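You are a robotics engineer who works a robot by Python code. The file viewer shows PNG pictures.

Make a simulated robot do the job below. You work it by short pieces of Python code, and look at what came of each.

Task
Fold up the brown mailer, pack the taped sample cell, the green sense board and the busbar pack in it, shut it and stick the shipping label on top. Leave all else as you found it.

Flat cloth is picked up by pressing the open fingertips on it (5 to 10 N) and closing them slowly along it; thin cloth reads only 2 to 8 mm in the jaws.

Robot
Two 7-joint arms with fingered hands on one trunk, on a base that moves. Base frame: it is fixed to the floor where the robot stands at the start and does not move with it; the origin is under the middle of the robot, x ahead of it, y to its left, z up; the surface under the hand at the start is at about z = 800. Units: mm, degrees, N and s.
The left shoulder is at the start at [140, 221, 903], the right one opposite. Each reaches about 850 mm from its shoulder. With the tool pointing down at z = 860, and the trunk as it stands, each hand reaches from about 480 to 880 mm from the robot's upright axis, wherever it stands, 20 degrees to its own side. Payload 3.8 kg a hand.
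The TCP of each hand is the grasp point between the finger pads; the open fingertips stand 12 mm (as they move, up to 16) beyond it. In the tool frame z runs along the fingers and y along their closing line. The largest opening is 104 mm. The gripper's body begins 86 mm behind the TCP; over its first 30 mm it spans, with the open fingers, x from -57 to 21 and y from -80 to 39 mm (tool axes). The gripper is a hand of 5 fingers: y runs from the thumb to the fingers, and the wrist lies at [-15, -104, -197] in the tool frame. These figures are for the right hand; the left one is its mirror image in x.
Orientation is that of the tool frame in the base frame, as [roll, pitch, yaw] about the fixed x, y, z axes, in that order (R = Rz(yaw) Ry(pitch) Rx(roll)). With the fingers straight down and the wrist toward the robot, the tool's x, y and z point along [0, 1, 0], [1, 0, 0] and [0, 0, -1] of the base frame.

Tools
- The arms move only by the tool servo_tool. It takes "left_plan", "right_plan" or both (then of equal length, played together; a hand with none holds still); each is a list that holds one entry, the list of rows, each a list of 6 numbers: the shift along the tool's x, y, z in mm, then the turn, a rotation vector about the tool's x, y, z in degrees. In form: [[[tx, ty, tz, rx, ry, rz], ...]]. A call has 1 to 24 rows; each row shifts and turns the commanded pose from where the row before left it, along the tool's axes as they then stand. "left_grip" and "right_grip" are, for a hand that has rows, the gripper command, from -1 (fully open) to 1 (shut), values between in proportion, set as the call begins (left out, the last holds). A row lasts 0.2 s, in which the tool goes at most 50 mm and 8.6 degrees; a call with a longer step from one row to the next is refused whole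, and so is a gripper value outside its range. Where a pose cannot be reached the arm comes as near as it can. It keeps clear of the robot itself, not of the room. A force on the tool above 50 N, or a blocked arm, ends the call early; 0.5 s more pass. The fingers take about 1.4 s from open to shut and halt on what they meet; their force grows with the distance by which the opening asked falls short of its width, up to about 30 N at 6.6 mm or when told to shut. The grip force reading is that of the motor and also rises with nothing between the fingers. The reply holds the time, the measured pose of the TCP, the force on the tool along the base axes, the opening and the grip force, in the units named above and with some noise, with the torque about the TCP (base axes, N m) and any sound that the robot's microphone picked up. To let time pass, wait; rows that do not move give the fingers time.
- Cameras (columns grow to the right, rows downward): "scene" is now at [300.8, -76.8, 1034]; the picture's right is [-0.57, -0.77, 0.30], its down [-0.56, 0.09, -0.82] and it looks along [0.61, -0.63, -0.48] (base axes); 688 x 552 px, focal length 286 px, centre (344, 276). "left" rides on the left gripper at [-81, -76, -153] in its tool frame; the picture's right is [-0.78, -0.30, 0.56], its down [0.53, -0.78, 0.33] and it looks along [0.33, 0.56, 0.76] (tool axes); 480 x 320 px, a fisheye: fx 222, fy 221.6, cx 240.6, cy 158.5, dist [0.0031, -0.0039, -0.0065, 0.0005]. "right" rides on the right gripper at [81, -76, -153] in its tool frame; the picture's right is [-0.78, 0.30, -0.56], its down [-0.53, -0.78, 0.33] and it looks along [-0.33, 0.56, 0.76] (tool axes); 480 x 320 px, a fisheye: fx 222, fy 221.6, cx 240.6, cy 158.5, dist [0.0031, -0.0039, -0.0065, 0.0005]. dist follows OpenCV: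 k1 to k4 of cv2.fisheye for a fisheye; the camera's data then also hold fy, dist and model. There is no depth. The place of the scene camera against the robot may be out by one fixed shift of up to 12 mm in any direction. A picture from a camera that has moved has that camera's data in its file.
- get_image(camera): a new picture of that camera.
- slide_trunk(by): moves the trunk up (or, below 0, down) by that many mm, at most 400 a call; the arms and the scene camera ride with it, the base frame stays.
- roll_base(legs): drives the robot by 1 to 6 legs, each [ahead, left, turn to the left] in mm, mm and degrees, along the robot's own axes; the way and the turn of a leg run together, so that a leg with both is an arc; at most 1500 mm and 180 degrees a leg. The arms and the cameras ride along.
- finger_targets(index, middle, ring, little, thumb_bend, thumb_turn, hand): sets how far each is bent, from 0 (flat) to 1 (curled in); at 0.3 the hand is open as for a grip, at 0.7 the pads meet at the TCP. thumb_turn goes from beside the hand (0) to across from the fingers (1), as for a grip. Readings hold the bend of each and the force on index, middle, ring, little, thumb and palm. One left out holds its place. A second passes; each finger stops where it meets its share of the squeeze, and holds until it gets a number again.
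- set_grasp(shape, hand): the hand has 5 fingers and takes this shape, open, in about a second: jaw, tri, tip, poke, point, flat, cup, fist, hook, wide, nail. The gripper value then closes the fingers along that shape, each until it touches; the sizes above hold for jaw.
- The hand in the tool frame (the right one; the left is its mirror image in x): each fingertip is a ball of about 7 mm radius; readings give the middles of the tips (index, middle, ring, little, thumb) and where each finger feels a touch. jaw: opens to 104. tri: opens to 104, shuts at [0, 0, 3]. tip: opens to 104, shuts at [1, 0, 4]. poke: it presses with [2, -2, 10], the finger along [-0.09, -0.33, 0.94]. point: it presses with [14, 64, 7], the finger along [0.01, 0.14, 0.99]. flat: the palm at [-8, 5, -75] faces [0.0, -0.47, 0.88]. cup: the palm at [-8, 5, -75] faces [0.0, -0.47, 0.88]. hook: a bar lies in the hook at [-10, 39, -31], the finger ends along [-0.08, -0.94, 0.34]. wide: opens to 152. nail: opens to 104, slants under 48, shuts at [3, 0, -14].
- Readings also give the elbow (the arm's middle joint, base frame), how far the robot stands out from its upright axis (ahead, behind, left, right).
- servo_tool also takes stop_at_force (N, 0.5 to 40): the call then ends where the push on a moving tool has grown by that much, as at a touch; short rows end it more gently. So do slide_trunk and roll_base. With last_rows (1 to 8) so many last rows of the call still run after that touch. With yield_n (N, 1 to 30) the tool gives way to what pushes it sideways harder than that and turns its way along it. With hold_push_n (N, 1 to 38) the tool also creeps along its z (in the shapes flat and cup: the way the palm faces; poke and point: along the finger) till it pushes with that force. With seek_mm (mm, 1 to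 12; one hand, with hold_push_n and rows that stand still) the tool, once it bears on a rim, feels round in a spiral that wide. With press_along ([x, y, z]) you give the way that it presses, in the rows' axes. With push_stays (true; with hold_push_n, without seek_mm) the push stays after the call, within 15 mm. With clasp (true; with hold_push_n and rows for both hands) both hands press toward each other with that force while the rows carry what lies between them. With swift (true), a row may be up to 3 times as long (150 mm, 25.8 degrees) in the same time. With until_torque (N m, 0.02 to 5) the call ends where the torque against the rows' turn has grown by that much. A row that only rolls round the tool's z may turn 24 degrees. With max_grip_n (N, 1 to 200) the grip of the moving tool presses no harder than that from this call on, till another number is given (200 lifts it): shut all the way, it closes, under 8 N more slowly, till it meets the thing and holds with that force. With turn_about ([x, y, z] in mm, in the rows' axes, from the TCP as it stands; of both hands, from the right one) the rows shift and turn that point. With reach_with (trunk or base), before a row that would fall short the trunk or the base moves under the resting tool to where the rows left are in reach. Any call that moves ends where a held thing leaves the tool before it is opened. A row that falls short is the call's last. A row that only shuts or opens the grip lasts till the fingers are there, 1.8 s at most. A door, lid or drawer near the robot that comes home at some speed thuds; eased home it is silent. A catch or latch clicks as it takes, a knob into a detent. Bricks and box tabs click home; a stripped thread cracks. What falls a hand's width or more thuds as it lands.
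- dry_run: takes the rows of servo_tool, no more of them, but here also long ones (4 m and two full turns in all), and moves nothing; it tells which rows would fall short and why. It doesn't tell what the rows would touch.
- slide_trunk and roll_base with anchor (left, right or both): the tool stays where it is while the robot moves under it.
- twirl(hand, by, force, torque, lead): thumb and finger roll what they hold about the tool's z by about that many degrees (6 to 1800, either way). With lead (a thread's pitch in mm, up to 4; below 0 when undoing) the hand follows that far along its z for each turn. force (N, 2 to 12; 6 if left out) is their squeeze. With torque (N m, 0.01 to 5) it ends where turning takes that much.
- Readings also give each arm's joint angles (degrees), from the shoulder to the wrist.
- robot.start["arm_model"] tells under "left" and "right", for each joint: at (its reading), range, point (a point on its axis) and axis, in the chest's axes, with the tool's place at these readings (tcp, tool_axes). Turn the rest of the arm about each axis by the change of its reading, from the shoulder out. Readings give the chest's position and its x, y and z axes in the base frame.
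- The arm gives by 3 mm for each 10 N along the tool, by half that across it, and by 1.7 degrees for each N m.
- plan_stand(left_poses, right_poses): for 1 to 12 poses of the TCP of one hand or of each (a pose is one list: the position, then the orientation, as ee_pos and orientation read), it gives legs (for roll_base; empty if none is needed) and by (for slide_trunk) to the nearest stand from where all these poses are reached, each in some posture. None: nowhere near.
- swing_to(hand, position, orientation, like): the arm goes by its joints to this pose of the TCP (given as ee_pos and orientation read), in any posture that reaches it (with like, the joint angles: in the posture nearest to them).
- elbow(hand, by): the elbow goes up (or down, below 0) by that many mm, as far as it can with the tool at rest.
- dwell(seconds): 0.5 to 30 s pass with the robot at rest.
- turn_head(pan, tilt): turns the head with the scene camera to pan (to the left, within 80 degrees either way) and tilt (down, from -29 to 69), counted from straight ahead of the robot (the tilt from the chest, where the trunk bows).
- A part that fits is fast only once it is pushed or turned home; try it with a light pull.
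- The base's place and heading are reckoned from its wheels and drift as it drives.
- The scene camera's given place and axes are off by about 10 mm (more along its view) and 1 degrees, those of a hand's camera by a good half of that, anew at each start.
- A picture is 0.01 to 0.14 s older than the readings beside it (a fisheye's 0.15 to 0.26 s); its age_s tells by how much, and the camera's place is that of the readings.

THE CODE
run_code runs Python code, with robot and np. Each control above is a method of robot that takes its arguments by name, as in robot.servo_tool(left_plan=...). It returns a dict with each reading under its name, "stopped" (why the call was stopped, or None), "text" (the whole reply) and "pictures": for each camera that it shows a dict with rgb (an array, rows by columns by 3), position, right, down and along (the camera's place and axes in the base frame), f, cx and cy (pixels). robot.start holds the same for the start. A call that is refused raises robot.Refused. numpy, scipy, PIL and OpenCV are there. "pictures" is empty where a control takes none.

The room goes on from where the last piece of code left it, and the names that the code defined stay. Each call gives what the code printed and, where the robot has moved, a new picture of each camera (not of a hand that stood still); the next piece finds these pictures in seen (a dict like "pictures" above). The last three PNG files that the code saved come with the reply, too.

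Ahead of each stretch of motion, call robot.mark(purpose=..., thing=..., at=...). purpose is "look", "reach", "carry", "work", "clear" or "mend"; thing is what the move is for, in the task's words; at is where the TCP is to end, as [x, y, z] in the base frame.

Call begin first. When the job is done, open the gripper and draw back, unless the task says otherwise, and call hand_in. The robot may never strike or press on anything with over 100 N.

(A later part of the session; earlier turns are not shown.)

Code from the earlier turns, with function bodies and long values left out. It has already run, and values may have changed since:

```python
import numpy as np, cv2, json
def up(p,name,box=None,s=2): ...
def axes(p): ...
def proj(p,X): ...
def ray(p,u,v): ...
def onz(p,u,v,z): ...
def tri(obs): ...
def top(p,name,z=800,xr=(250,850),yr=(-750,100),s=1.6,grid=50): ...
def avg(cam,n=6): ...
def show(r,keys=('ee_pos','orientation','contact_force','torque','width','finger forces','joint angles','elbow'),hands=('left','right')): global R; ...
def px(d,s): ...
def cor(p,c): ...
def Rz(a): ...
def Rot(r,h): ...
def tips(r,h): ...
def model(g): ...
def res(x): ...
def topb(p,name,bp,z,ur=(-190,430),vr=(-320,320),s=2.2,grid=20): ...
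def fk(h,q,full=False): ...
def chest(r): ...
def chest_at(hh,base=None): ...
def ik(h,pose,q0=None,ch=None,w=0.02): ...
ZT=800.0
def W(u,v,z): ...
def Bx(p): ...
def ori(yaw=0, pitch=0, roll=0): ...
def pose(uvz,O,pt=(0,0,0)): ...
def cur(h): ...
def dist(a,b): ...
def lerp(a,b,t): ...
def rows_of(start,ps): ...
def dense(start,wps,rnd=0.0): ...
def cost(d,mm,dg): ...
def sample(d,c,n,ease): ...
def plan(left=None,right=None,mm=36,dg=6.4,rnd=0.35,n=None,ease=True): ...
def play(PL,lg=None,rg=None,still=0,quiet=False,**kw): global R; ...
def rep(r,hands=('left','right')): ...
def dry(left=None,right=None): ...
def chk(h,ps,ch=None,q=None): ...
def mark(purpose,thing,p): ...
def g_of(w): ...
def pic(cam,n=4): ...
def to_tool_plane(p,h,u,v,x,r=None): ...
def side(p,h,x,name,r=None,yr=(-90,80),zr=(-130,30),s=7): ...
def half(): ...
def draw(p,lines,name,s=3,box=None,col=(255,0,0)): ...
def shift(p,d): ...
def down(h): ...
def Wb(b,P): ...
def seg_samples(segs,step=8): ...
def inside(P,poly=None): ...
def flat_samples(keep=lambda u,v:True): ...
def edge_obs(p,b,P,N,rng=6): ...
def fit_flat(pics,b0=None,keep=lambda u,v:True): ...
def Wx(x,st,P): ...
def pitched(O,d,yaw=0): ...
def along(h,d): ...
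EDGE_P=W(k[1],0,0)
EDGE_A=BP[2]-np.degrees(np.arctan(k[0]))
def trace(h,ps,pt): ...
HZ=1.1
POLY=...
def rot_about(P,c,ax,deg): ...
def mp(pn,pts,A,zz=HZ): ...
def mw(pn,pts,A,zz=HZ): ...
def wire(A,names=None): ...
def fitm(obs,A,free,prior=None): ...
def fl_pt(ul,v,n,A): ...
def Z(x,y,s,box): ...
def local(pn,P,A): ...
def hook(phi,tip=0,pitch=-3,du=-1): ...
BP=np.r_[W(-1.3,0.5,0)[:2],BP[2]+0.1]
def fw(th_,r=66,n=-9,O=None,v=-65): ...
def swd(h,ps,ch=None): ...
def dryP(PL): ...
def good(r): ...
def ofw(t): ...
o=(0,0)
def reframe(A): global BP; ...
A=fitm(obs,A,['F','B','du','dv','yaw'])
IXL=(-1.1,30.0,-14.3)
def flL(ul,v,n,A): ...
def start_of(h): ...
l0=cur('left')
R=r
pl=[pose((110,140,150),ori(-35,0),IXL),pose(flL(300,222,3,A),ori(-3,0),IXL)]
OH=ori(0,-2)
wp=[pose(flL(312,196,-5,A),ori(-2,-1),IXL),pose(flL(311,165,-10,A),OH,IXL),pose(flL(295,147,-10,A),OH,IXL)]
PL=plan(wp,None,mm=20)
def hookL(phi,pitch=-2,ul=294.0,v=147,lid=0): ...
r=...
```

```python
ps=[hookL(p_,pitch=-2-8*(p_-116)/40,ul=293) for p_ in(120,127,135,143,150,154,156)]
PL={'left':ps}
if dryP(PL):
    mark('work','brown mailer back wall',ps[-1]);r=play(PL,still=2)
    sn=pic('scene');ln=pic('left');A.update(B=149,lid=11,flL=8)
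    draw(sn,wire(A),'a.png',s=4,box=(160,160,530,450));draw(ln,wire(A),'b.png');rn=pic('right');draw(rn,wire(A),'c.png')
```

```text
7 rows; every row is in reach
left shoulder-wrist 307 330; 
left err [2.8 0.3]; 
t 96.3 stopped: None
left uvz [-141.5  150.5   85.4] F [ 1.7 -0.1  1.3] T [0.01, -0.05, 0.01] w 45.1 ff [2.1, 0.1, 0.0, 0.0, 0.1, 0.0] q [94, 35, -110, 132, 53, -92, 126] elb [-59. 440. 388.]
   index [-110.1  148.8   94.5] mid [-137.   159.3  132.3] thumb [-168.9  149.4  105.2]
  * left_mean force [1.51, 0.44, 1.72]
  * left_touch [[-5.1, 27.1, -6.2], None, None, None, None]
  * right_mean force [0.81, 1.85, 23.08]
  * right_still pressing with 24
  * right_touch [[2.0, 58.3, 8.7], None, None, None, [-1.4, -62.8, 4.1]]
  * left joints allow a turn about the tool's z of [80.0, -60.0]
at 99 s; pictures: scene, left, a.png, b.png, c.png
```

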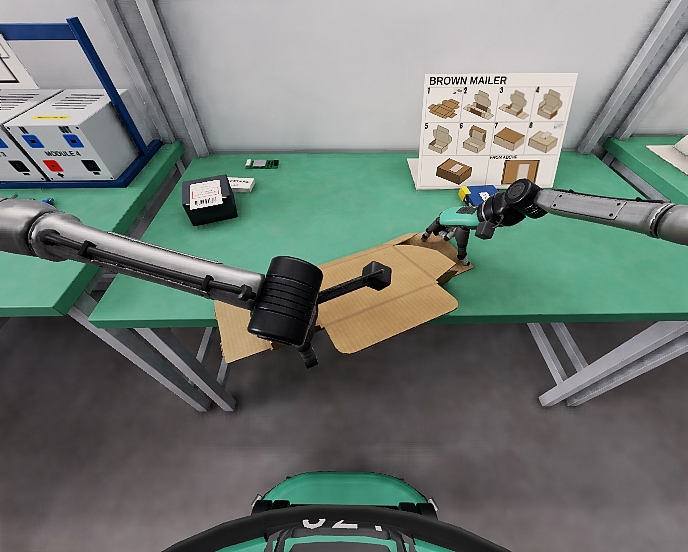

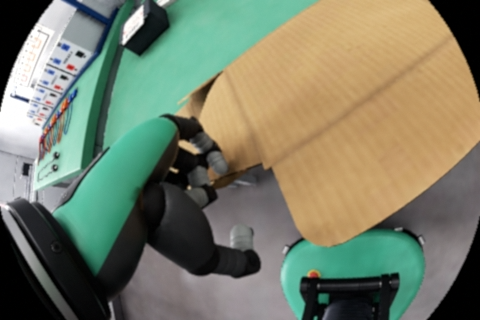

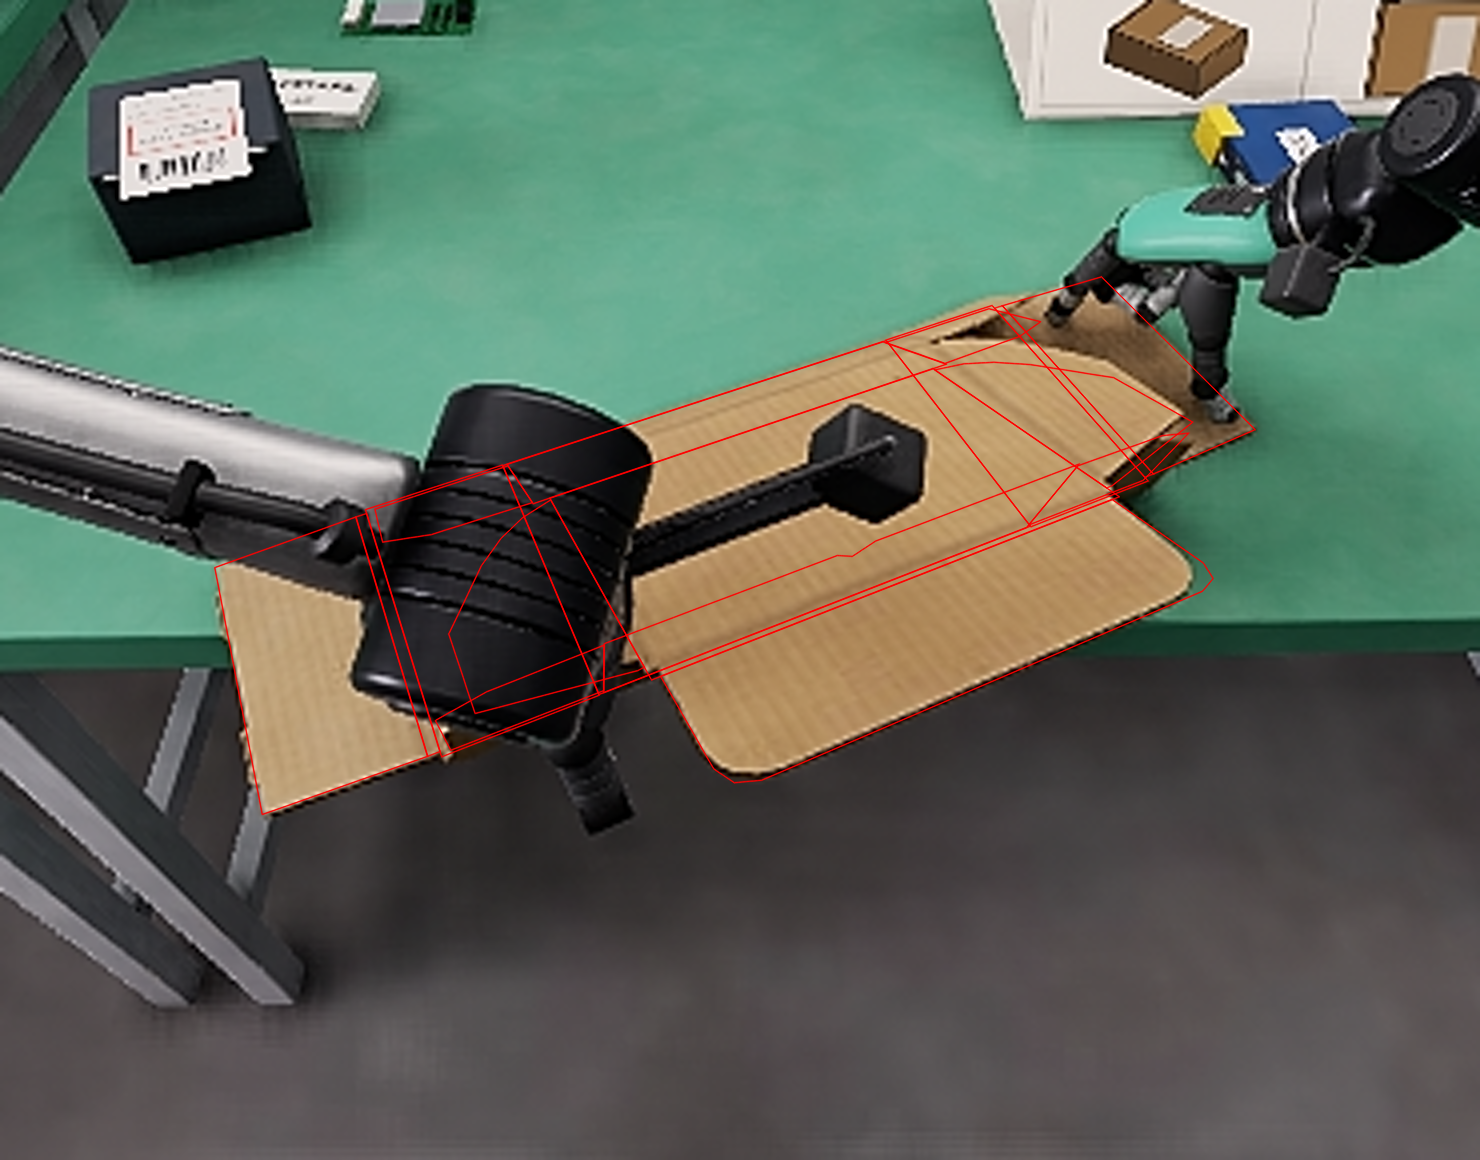

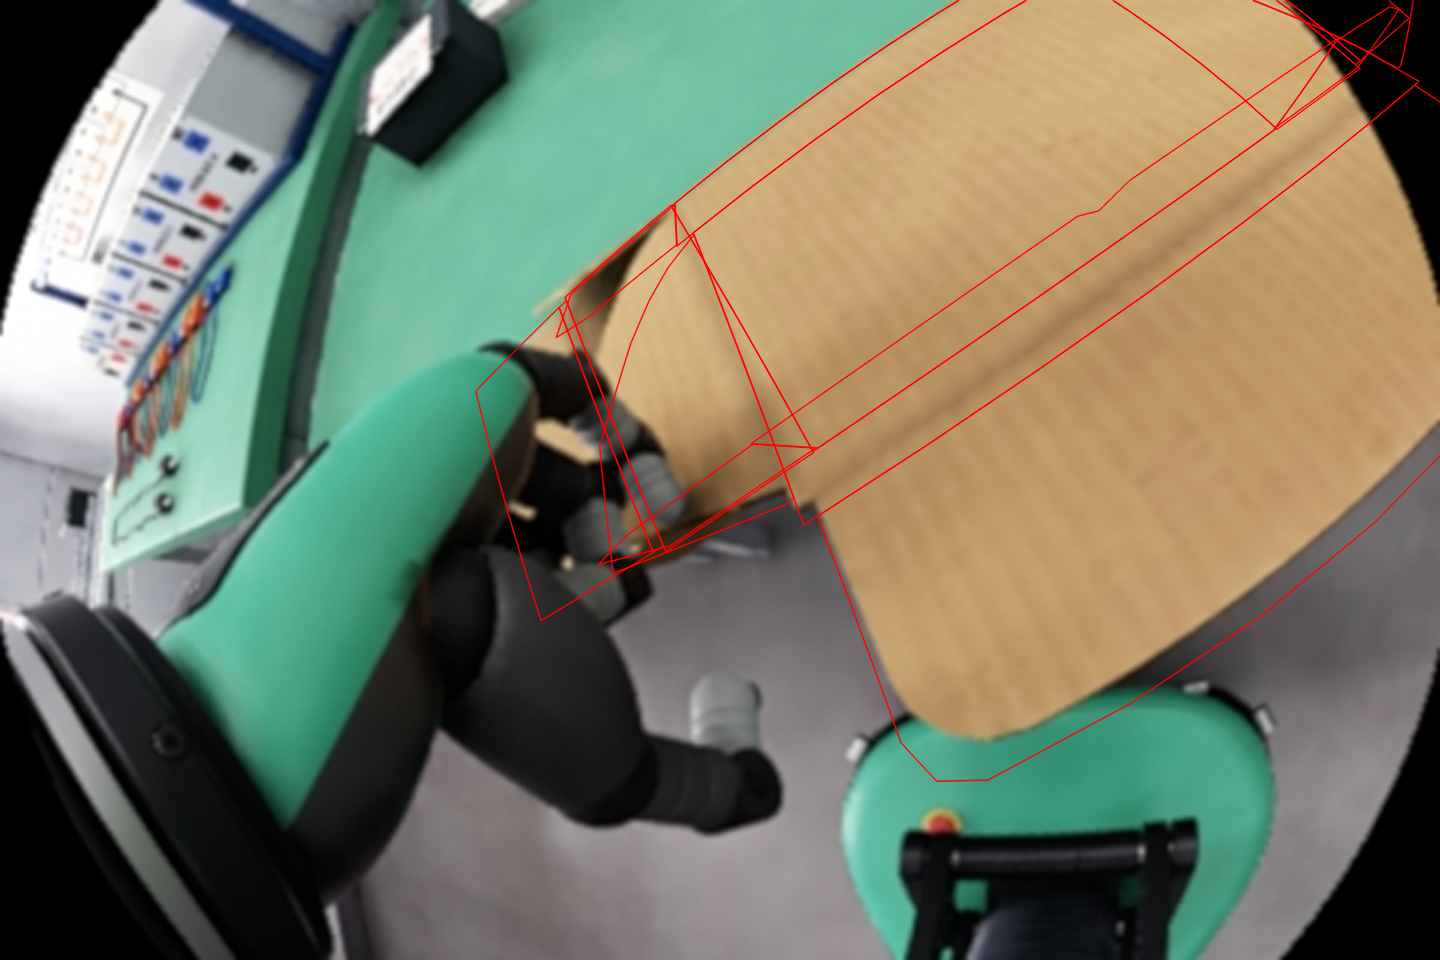

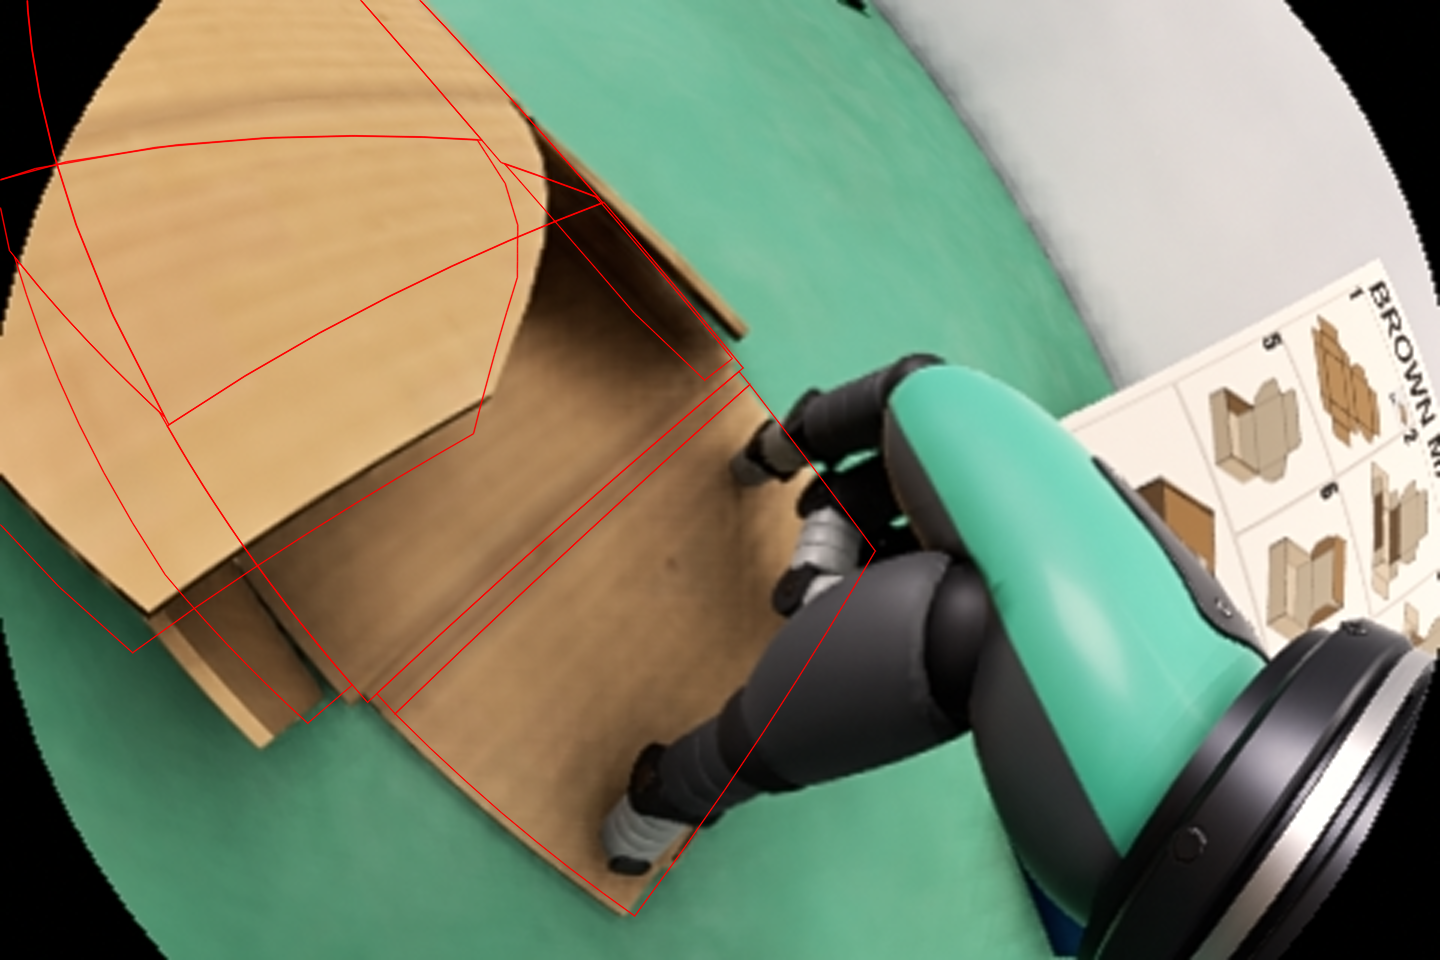

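```python
bx=(160,160)
obs=[(sn,'lid',(161,-115),Z(931,343,4,bx)),(sn,'flR',(290,-185),Z(1184,416,4,bx)),(sn,'iL',(-76,288.5),Z(262,814,4,bx)),(sn,'iL',(76,288.5),Z(216,568,4,bx)),(sn,'iR',(-76,-288.5),Z(1254,430,4,bx)),
(rn,'flR',(290,-185),Z(149,612,3,o)),(rn,'flR',(230,-185),Z(490,397,3,o)),(rn,'lid',(161,-115),Z(511,100,3,o)),(rn,'iR',(-76,-288.5),Z(625,915,3,o)),(rn,'oR',(-82,-206),Z(352,703,3,o)),(rn,'eFR',(-142,-201),Z(262,747,3,o)),(rn,'eFR',(-85,-201),Z(325,697,3,o)),
(ln,'lid',(322,115),Z(795,507,3,o)),(ln,'lid',(161,115),Z(672,208,3,o))]
A1=fitm(obs,dict(A,B=135,lid=28),['B','lid','du','dv','yaw','F','eFR'])
print(local('flL',Bx(tips(R,'left')[0]),dict(A1,flL=12)))
```

```text
{'B': 138.9, 'lid': 26.0, 'du': -0.2, 'dv': 1.1, 'yaw': -0.3, 'F': 74.0, 'eFR': -3.8} res [-0.8, 1.1, 0.3, 0.3, -1.0, -0.3, -0.9, -0.6, 0.1, 0.5, -0.9, 1.2, 4.1, -0.9, 0.9, 0.4, 0.3, 0.8, 2.0, -0.9, -0.1, -0.1, 0.2, 0.2, -0.7, 2.6, -0.8, 0.8]
[299.3  145.16 -11.32]
at 99 s; pictures: none, as the robot has not moved
```

```python
ps=[hookL(p_,pitch=-2-8*max(0,p_-116)/40,ul=293 if p_>110 else 294) for p_ in(154,148,139,129,119,109,100,92,86,81,77,73.5,70,67,64.5)]
PL={'left':ps}
if dryP(PL):
    mark('work','brown mailer back wall',ps[-1]);r=play(PL,still=1)
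    sn=pic('scene');ln=pic('left');A.update(B=66,lid=3,flL=0,F=74)
    draw(sn,wire(A),'a.png',s=4,box=(160,90,530,400));draw(ln,wire(A),'b.png')
```

```text
15 rows; every row is in reach
left shoulder-wrist 308 479; 
left err [1.4 0.5]; 
t 104.8 stopped: None
left uvz [150.7 148.7 174.8] F [-0.   0.2 -1.1] T [0.01, 0.05, 0.0] w 45.6 ff [0.1, 0.0, 0.0, 0.0, 0.1, 0.0] q [102, 40, -104, 91, 61, -73, 82] elb [-57. 466. 424.]
   index [180.7 147.1 187.9] mid [149.2 157.8 221.9] thumb [120.9 147.8 191. ]
  * right_still pressing with 24
  * right_touch [[3.1, 58.4, 8.7], None, None, None, [0.1, -63.2, 4.0]]
  * left joints allow a turn about the tool's z of [130.0, -90.0]
at 105 s; pictures: scene, left, a.png, b.png
```

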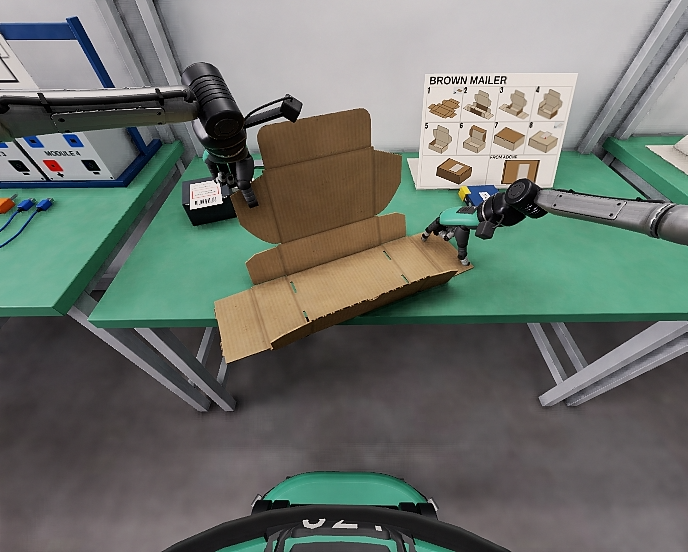

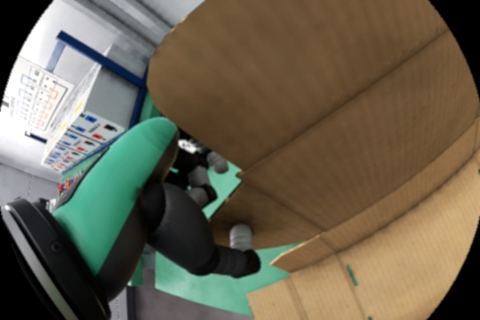

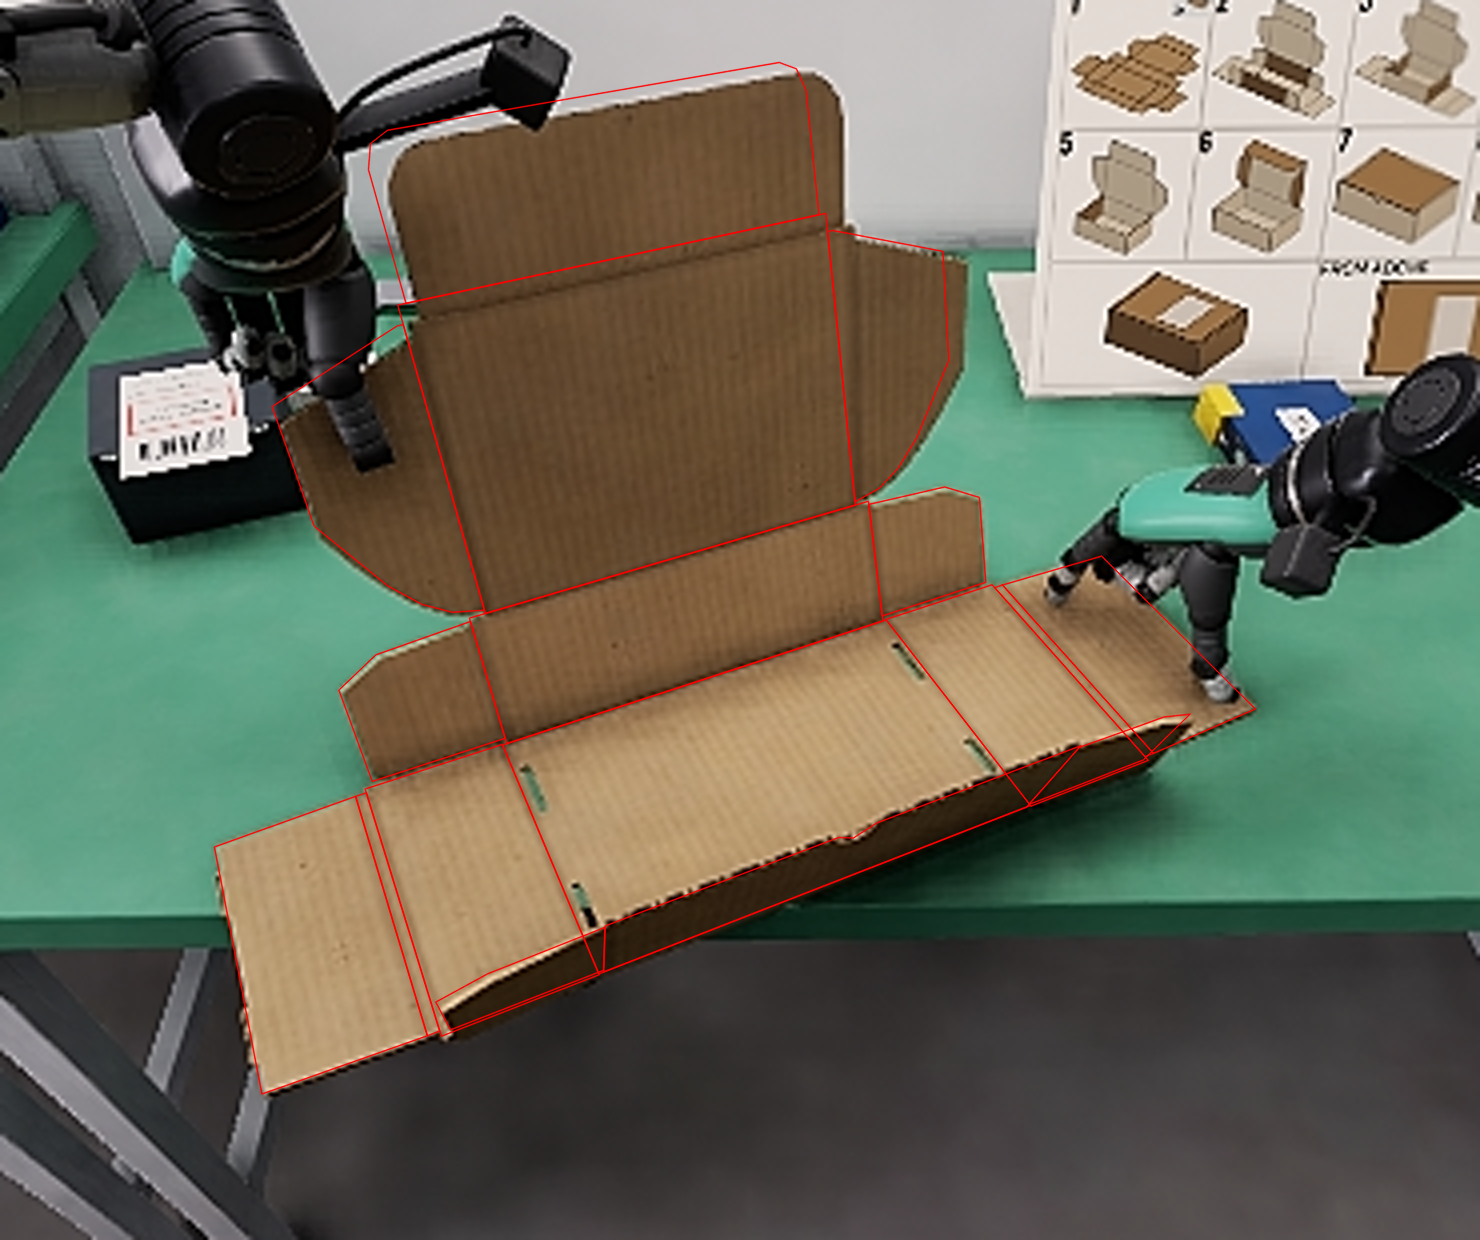

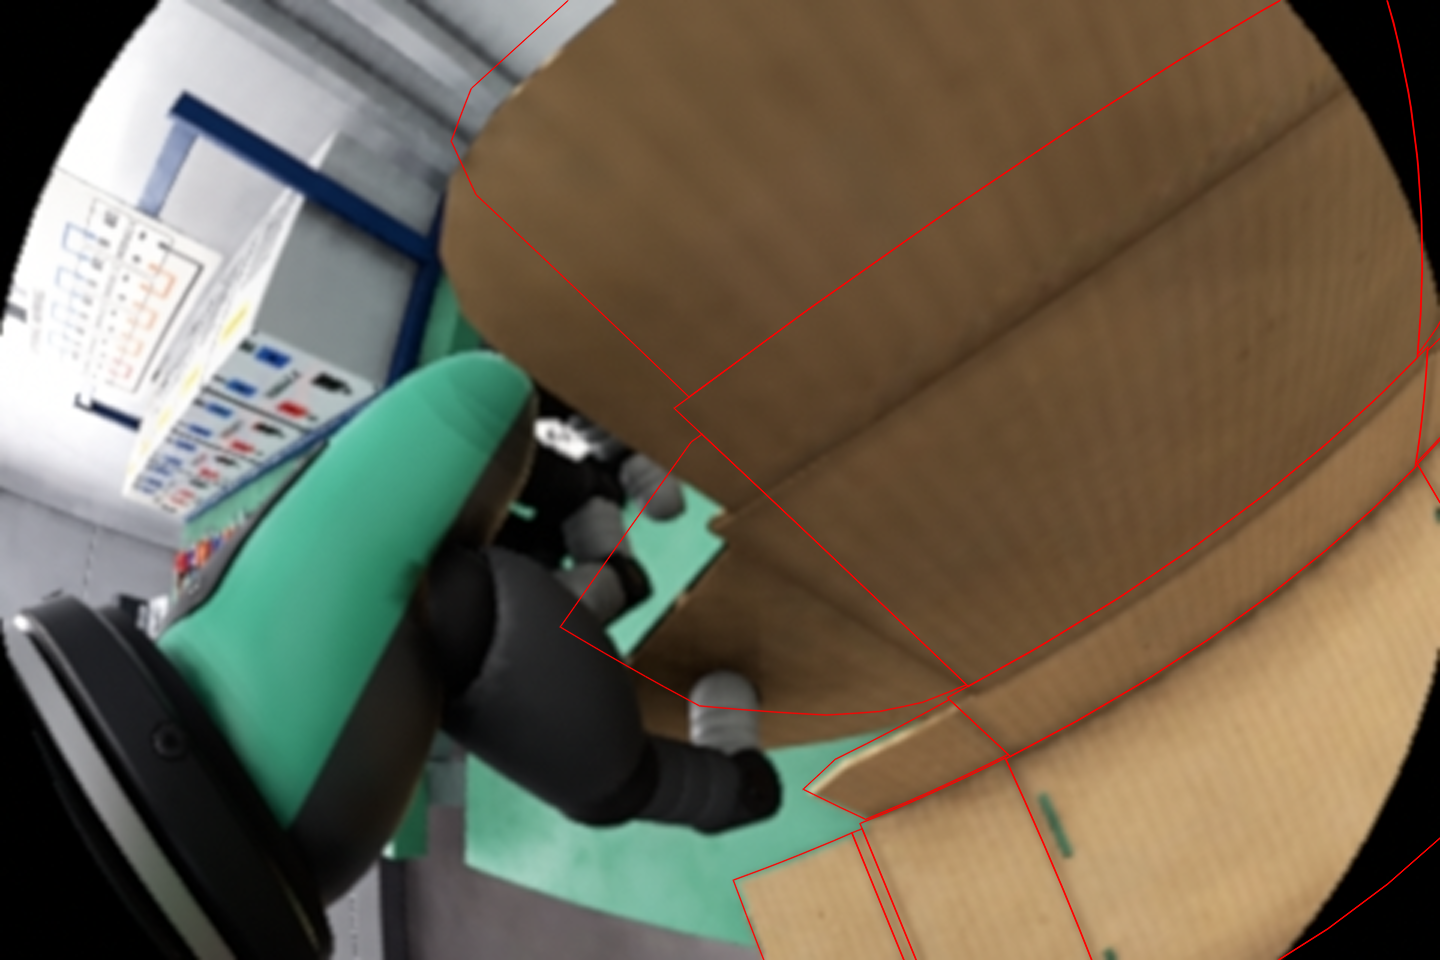

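```python
bx=(160,90)
obs=[(sn,'lid',(161,115),Z(484,612,4,bx)),(sn,'lid',(161,-115),Z(857,500,4,bx)),(sn,'flR',(290,-185),Z(967,263,4,bx)),(sn,'lid',(322,-115),Z(853,228,4,bx)),(sn,'iL',(-76,288.5),Z(261,1093,4,bx)),(sn,'iL',(76,288.5),Z(215,848,4,bx)),(sn,'iR',(-76,-288.5),Z(1255,709,4,bx)),(sn,'eBL',(142,201),Z(340,691,4,bx)),(sn,'eFL',(-142,201),Z(437,1003,4,bx)),(sn,'flL',(230,185),Z(320,531,4,bx)),
(ln,'lid',(322,115),Z(710,524,3,o)),(ln,'lid',(161,115),Z(972,692,3,o)),(ln,'eBL',(142,201),Z(808,793,3,o)),(ln,'iL',(76,288.5),Z(738,882,3,o)),(ln,'flL',(290,185),Z(629,662,3,o))]
A=fitm(obs,dict(A,B=68,lid=13),['B','lid','du','dv','yaw','F','flL']);reframe(A)
def hand_caps(h,shape,w):
    t=np.clip(w/104,0,1);C=[]
    L=lambda a,b:np.array(a,float)+(np.array(b,float)-np.array(a,float))*t
    def fin(nm,x,mcp,pip,dip,tip,dz=0,dy=0):
        P=[np.array([x,p[0]+dy,p[1]+dz]) for p in(mcp,pip,dip,tip)]
        C.extend([(nm,P[0],P[1],9),(nm,P[1],P[2],8.3),(nm+'T',P[2],P[3],7.3)])
    curl=((22,-76),(32,-31),(5,-36),(-3,-47))
    if shape=='jaw':
        g=((22,-76),L((29,-30),(48,-37)),L((17,-7),(56.5,-12.5)),L((7,4),(58.5,3.3)))
        fin('index',6.5,*g);fin('middle',-11,*g,dz=.6);fin('ring',-28,*g,dz=-4);fin('little',-43,*g,dz=-18)
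        T=[(-2,-25,-92),(0,*L((-33,-50),(-42,-55))),(0,*L((-22,-16),(-52,-20))),(0,*L((-8,3),(-59.5,2)))]
    else:
        t=np.clip(w/46,0,1)
        fin('index',2,(22,-76),L((43,-34),(54,-42)),L((22,-20),(42.5,-23)),L((7,-14),(30,-14.3)))
        fin('middle',-10,*curl);fin('ring',-26,*curl,dz=-6,dy=-3);fin('little',-40,*curl,dz=-13,dy=-5)
        T=[(-2,-25,-92),(0,*L((-36,-54),(-47,-58))),(0,*L((-30,-22),(-53,-24))),(1,*L((-8,-14),(-31,-14)))]
    T=[np.array(p,float) for p in T]
    C+=[('thenar',T[0],T[1]*.8+T[0]*.2,18),('thumb',T[1],T[2],9.5),('thumbT',T[2],T[3],8)]
    for x in(-39,-18,3): C.append(('palm',np.array([x,18,-88.]),np.array([x*.7-5,-45,-122.]),18))
    C+=[('wrist',np.array([-15,-58,-136.]),np.array([-15,-104,-197.]),37),('cam',np.array([87,-84,-165.]),np.array([84,-80,-159.]),21),('cam',np.array([-15,-75,-160.]),np.array([84,-82,-163.]),9)]
    m=np.array([-1 if h=='left' else 1,1,1]);pts=[];rad=[];nm=[]
    for n_,a,b,r_ in C:
        k=max(2,int(np.linalg.norm(b-a)/4)+1)
        for s_ in np.linspace(0,1,k): pts.append((a+(b-a)*s_)*m);rad.append(r_);nm.append(n_)
    return np.array(pts),np.array(rad),np.array(nm)
def hb(p,H): return (H[0]@p[1].T+p[0]-[BP[0],BP[1],ZT])@Rz(BP[2])
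def panel_dist(pn,A,P):
    o=mp(pn,[(0,0,HZ),(1,0,HZ),(0,1,HZ),(0,0,1+HZ)],A);Q=(P-o[0])@(o[1:]-o[0]).T
    c=np.array(POLY[pn],np.float32).reshape(-1,1,2)
    d=np.array([max(0,-cv2.pointPolygonTest(c,(float(a),float(b)),True)) for a,b,_ in Q])
    return np.hypot(d,Q[:,2])-1.1
def coll(p,H,A,lim=6,skip=()):
    P=hb(p,H);out=[]
    for pn in POLY:
        if pn in skip: continue
        d=panel_dist(pn,A,P)-H[1]
        for n_ in np.unique(H[2][d<lim]): out.append(f"{pn}-{n_}:{d[H[2]==n_].min():.0f}")
    Wp=H[0]@p[1].T+p[0];e=(Wp-EDGE_P)@Rz(EDGE_A)[:,0];d=np.hypot(np.maximum(0,-e),np.maximum(0,np.maximum(Wp[:,2]-ZT,ZT-45-Wp[:,2])))-H[1]
    if d.min()<lim: out.append(f"table-{H[2][d.argmin()]}:{d.min():.0f}")
    return ' '.join(out)
def hh(pa,Ha,pb,Hb):
    a=hb(pa,Ha);b=hb(pb,Hb);d=np.linalg.norm(a[:,None]-b[None],axis=2)-Ha[1][:,None]-Hb[1][None];i,j=np.unravel_index(d.argmin(),d.shape);return f"{Ha[2][i]}/{Hb[2][j]}:{d.min():.0f}"
def tipj(h,w,k):
    t=w/104;m=-1 if h=='left' else 1
    return {'index':(6*m,7+51.5*t,3.6),'middle':(-11*m,7+52*t,4.4),'thumb':(0,-8-51.5*t,2.6)}[k]
HJ=hand_caps('left','jaw',56);IJ=tipj('left',56,'index')
def earB(e,l=61,r=34,n=-8.5,O=None,B=None): return pose(mp('eBL',[(81.5+r,124+l,HZ+n)],dict(B=B or A['B']+2,eBL=e))[0],O,IJ)
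for e in(-12,0,20,45,70,90,110,125,136):
    O=ori(5+25*max(0,e)/136,-12+14*max(0,e)/136,-16);p=earB(e,O=O)
    print(e,Bx(p[0]+p[1]@IJ).round(),coll(p,HJ,dict(A,eBL=max(e,0),B=A['B']+2)))
```

```text
{'B': 65.0, 'lid': 15.2, 'du': -3.1, 'dv': -1.2, 'yaw': -0.1, 'F': 75.6, 'flL': -11.3} res [1.0, 0.4, 0.3, 1.3, 1.0, -0.6, 1.1, -1.1, 1.0, 1.2, 0.5, 0.4, 1.3, 0.7, 0.5, 0.2, 0.3, -0.1, -0.2, -1.6, -1.2, 0.1, 0.2, -1.4, -0.2, -0.5, -0.6, 0.5, -20.7, 0.1]
-12 [114. 182.  24.] 
0 [103. 185.  29.] eBL-index:-3 eBL-indexT:0 eBL-middle:1 eBL-middleT:1
20 [ 83. 184.  37.] eBL-index:-1 eBL-indexT:-0 eBL-middleT:5
45 [ 61. 173.  47.] eBL-index:1 eBL-indexT:-0
70 [ 45. 153.  54.] eBL-index:3 eBL-indexT:-0
90 [ 39. 133.  56.] eBL-index:4 eBL-indexT:-0
110 [ 39. 111.  56.] eBL-index:4 eBL-indexT:-0
125 [44. 96. 54.] eBL-index:5 eBL-indexT:-0
136 [50. 86. 51.] eBL-index:5 eBL-indexT:-0
at 105 s; pictures: none, as the robot has not moved
```

```python
A=fitm(obs[:-1],dict(A,flL=3),['B','lid','du','dv','yaw','F','flL'],dict(flL=6));reframe(A)
draw(sn,wire(A),'a.png',s=4,box=(160,90,530,400));draw(ln,wire(A),'b.png')
HJ2=hand_caps('left','jaw',90);TJ=tipj('left',90,'thumb')
def earF(e,l=62,r=30,n=-9.2,O=None,F=None): return pose(mp('eFL',[(-81.5-r,124+l,HZ+n)],dict(F=F or A['F']+1,eFL=e))[0],O,TJ)
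def oF(e): return ori(-25-75*max(0,e)/136,36)
for e in(-12,0,20,45,70,90,110,125,136):
    p=earF(e,O=oF(e))
    print(e,Bx(p[0]+p[1]@TJ).round(),coll(p,HJ2,dict(A,eFL=max(e,0),eBL=75)),swd('left',[p]).round())
```

```text
{'B': 66.1, 'lid': 13.9, 'du': 1.1, 'dv': 0.1, 'yaw': 0.0, 'F': 74.8, 'flL': -3.3} res [0.9, 0.3, 0.3, 1.1, 1.0, -0.9, 1.0, -1.4, 0.9, 0.8, 0.4, 0.1, 0.9, 0.3, 0.3, 0.1, 0.3, -0.1, -0.3, 0.6, -2.2, 0.1, 0.1, -1.0, -0.5, -0.3, -0.8, 0.0]
-12 [-110.  183.   25.]  [308.]
0 [-98. 186.  28.] eFL-thumb:1 eFL-thumbT:-0 [309.]
20 [-77. 185.  33.] eFL-thumb:2 eFL-thumbT:-0 [310.]
45 [-53. 174.  39.] eFL-thumb:3 eFL-thumbT:-0 [330.]
70 [-35. 154.  44.] eFL-thumb:6 eFL-thumbT:0 [362.]
90 [-29. 133.  45.] eFL-thumbT:0 [391.]
110 [-29. 111.  45.] eFL-thumbT:1 [421.]
125 [-35.  96.  44.] eFL-thumbT:1 [442.]
136 [-41.  86.  42.] eFL-thumbT:1 [456.]
at 105 s; pictures: a.png, b.png
```

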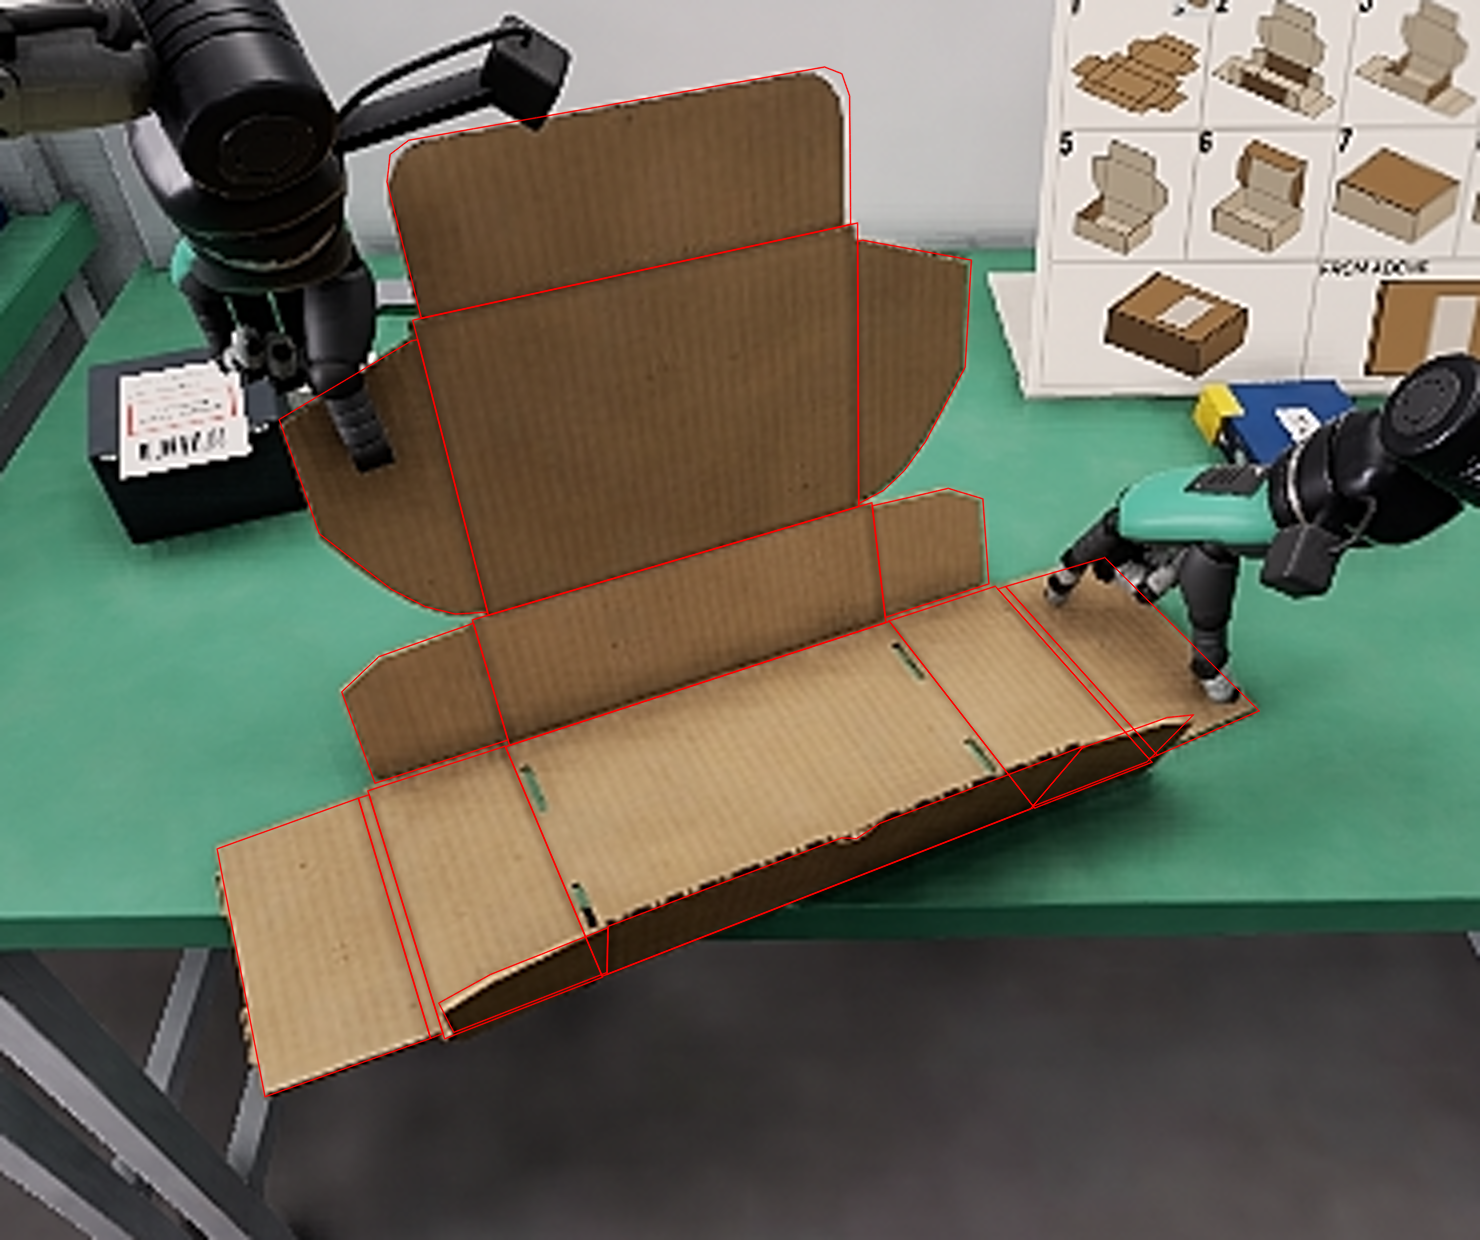

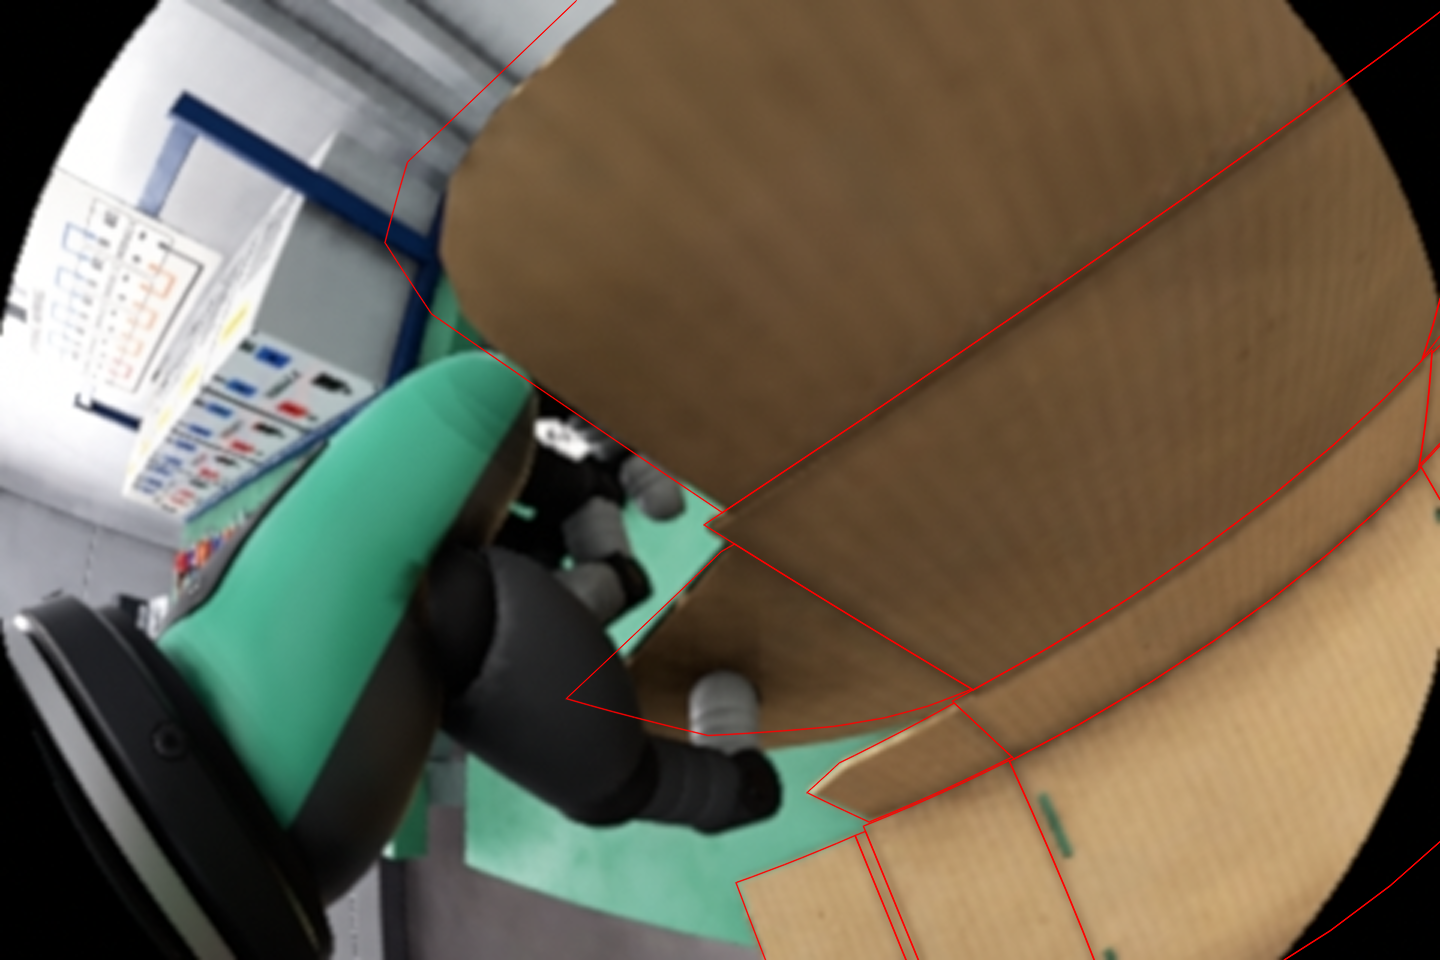

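```python
A.update(B=66.5,lid=13.7,flL=1)
def oB(e): return ori(5+25*max(0,e)/136,-12+14*max(0,e)/136,-16)
l0=cur('left');pre=earB(-14,l=96,r=44,O=oB(0))
PL=plan([shift(l0,(3,50,0)),pose((150,250,130),ori(3,-6,-8),IXL)],None,mm=30)
HN=hand_caps('left','nail',46);print([coll(p,HN,A) for p in PL['left']])
if dryP(PL):
    mark('reach','brown mailer ear',pre);r=play(PL,quiet=True)
    r=robot.set_grasp(shape='jaw',hand='left');R=r
    PL=plan([pre,earB(-12,l=62,r=42,O=oB(0))],None,mm=26)
    print([coll(p,hand_caps('left','jaw',104 if i<2 else 70),A) for i,p in enumerate(PL['left'])])
    seq=[(0,42),(14,42),(30,41),(47,40),(64,39),(81,38),(97,36),(112,34),(124,32),(133,30),(138,29)]
    PL['left']+=[earB(e,l=62,r=rr,O=oB(e)) for e,rr in seq]
    if dryP(PL):
        mark('work','brown mailer ear',PL['left'][-1]);r=play(PL,lg=g_of(56),still=2)
        sn=pic('scene');ln=pic('left');A['eBL']=136
        draw(sn,wire(A),'a.png',s=4,box=(160,90,530,400));draw(ln,wire(A),'b.png');rn=pic('right');draw(rn,wire(A),'c.png')
```

```text
['flL-thumbT:-1', 'flL-thumbT:5', '', '', '']
5 rows; every row is in reach
left shoulder-wrist 413 470; 
['', '', '', '', '']
16 rows; every row is in reach
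left shoulder-wrist 368 451; 
left err [2.2 0.1]; 
t 114.6 stopped: None
left uvz [14.5 72.7 44.3] F [-0.7  1.   0.1] T [0.0, -0.01, 0.04] w 56.0 ff [0.5, 0.0, 0.1, 0.0, 0.1, 0.0] q [82, 23, -104, 98, 38, -94, 145] elb [-66. 383. 330.]
   index [47.8 84.8 43.6] mid [40.  99.3 39.4] thumb [-16.   53.3  40.7]
  * left_mean force [-0.44, 0.44, 0.46]
  * left_touch [[-9.7, 36.5, 12.1], None, None, None, None]
  * right_mean force [1.04, 0.94, 24.06]
  * right_still pressing with 24
  * right_touch [[3.0, 59.4, 9.2], None, None, None, [0.6, -63.1, 4.7]]
  * left joints allow a turn about the tool's z of [360.0, -60.0]
at 117 s; pictures: scene, left, a.png, b.png, c.png
```

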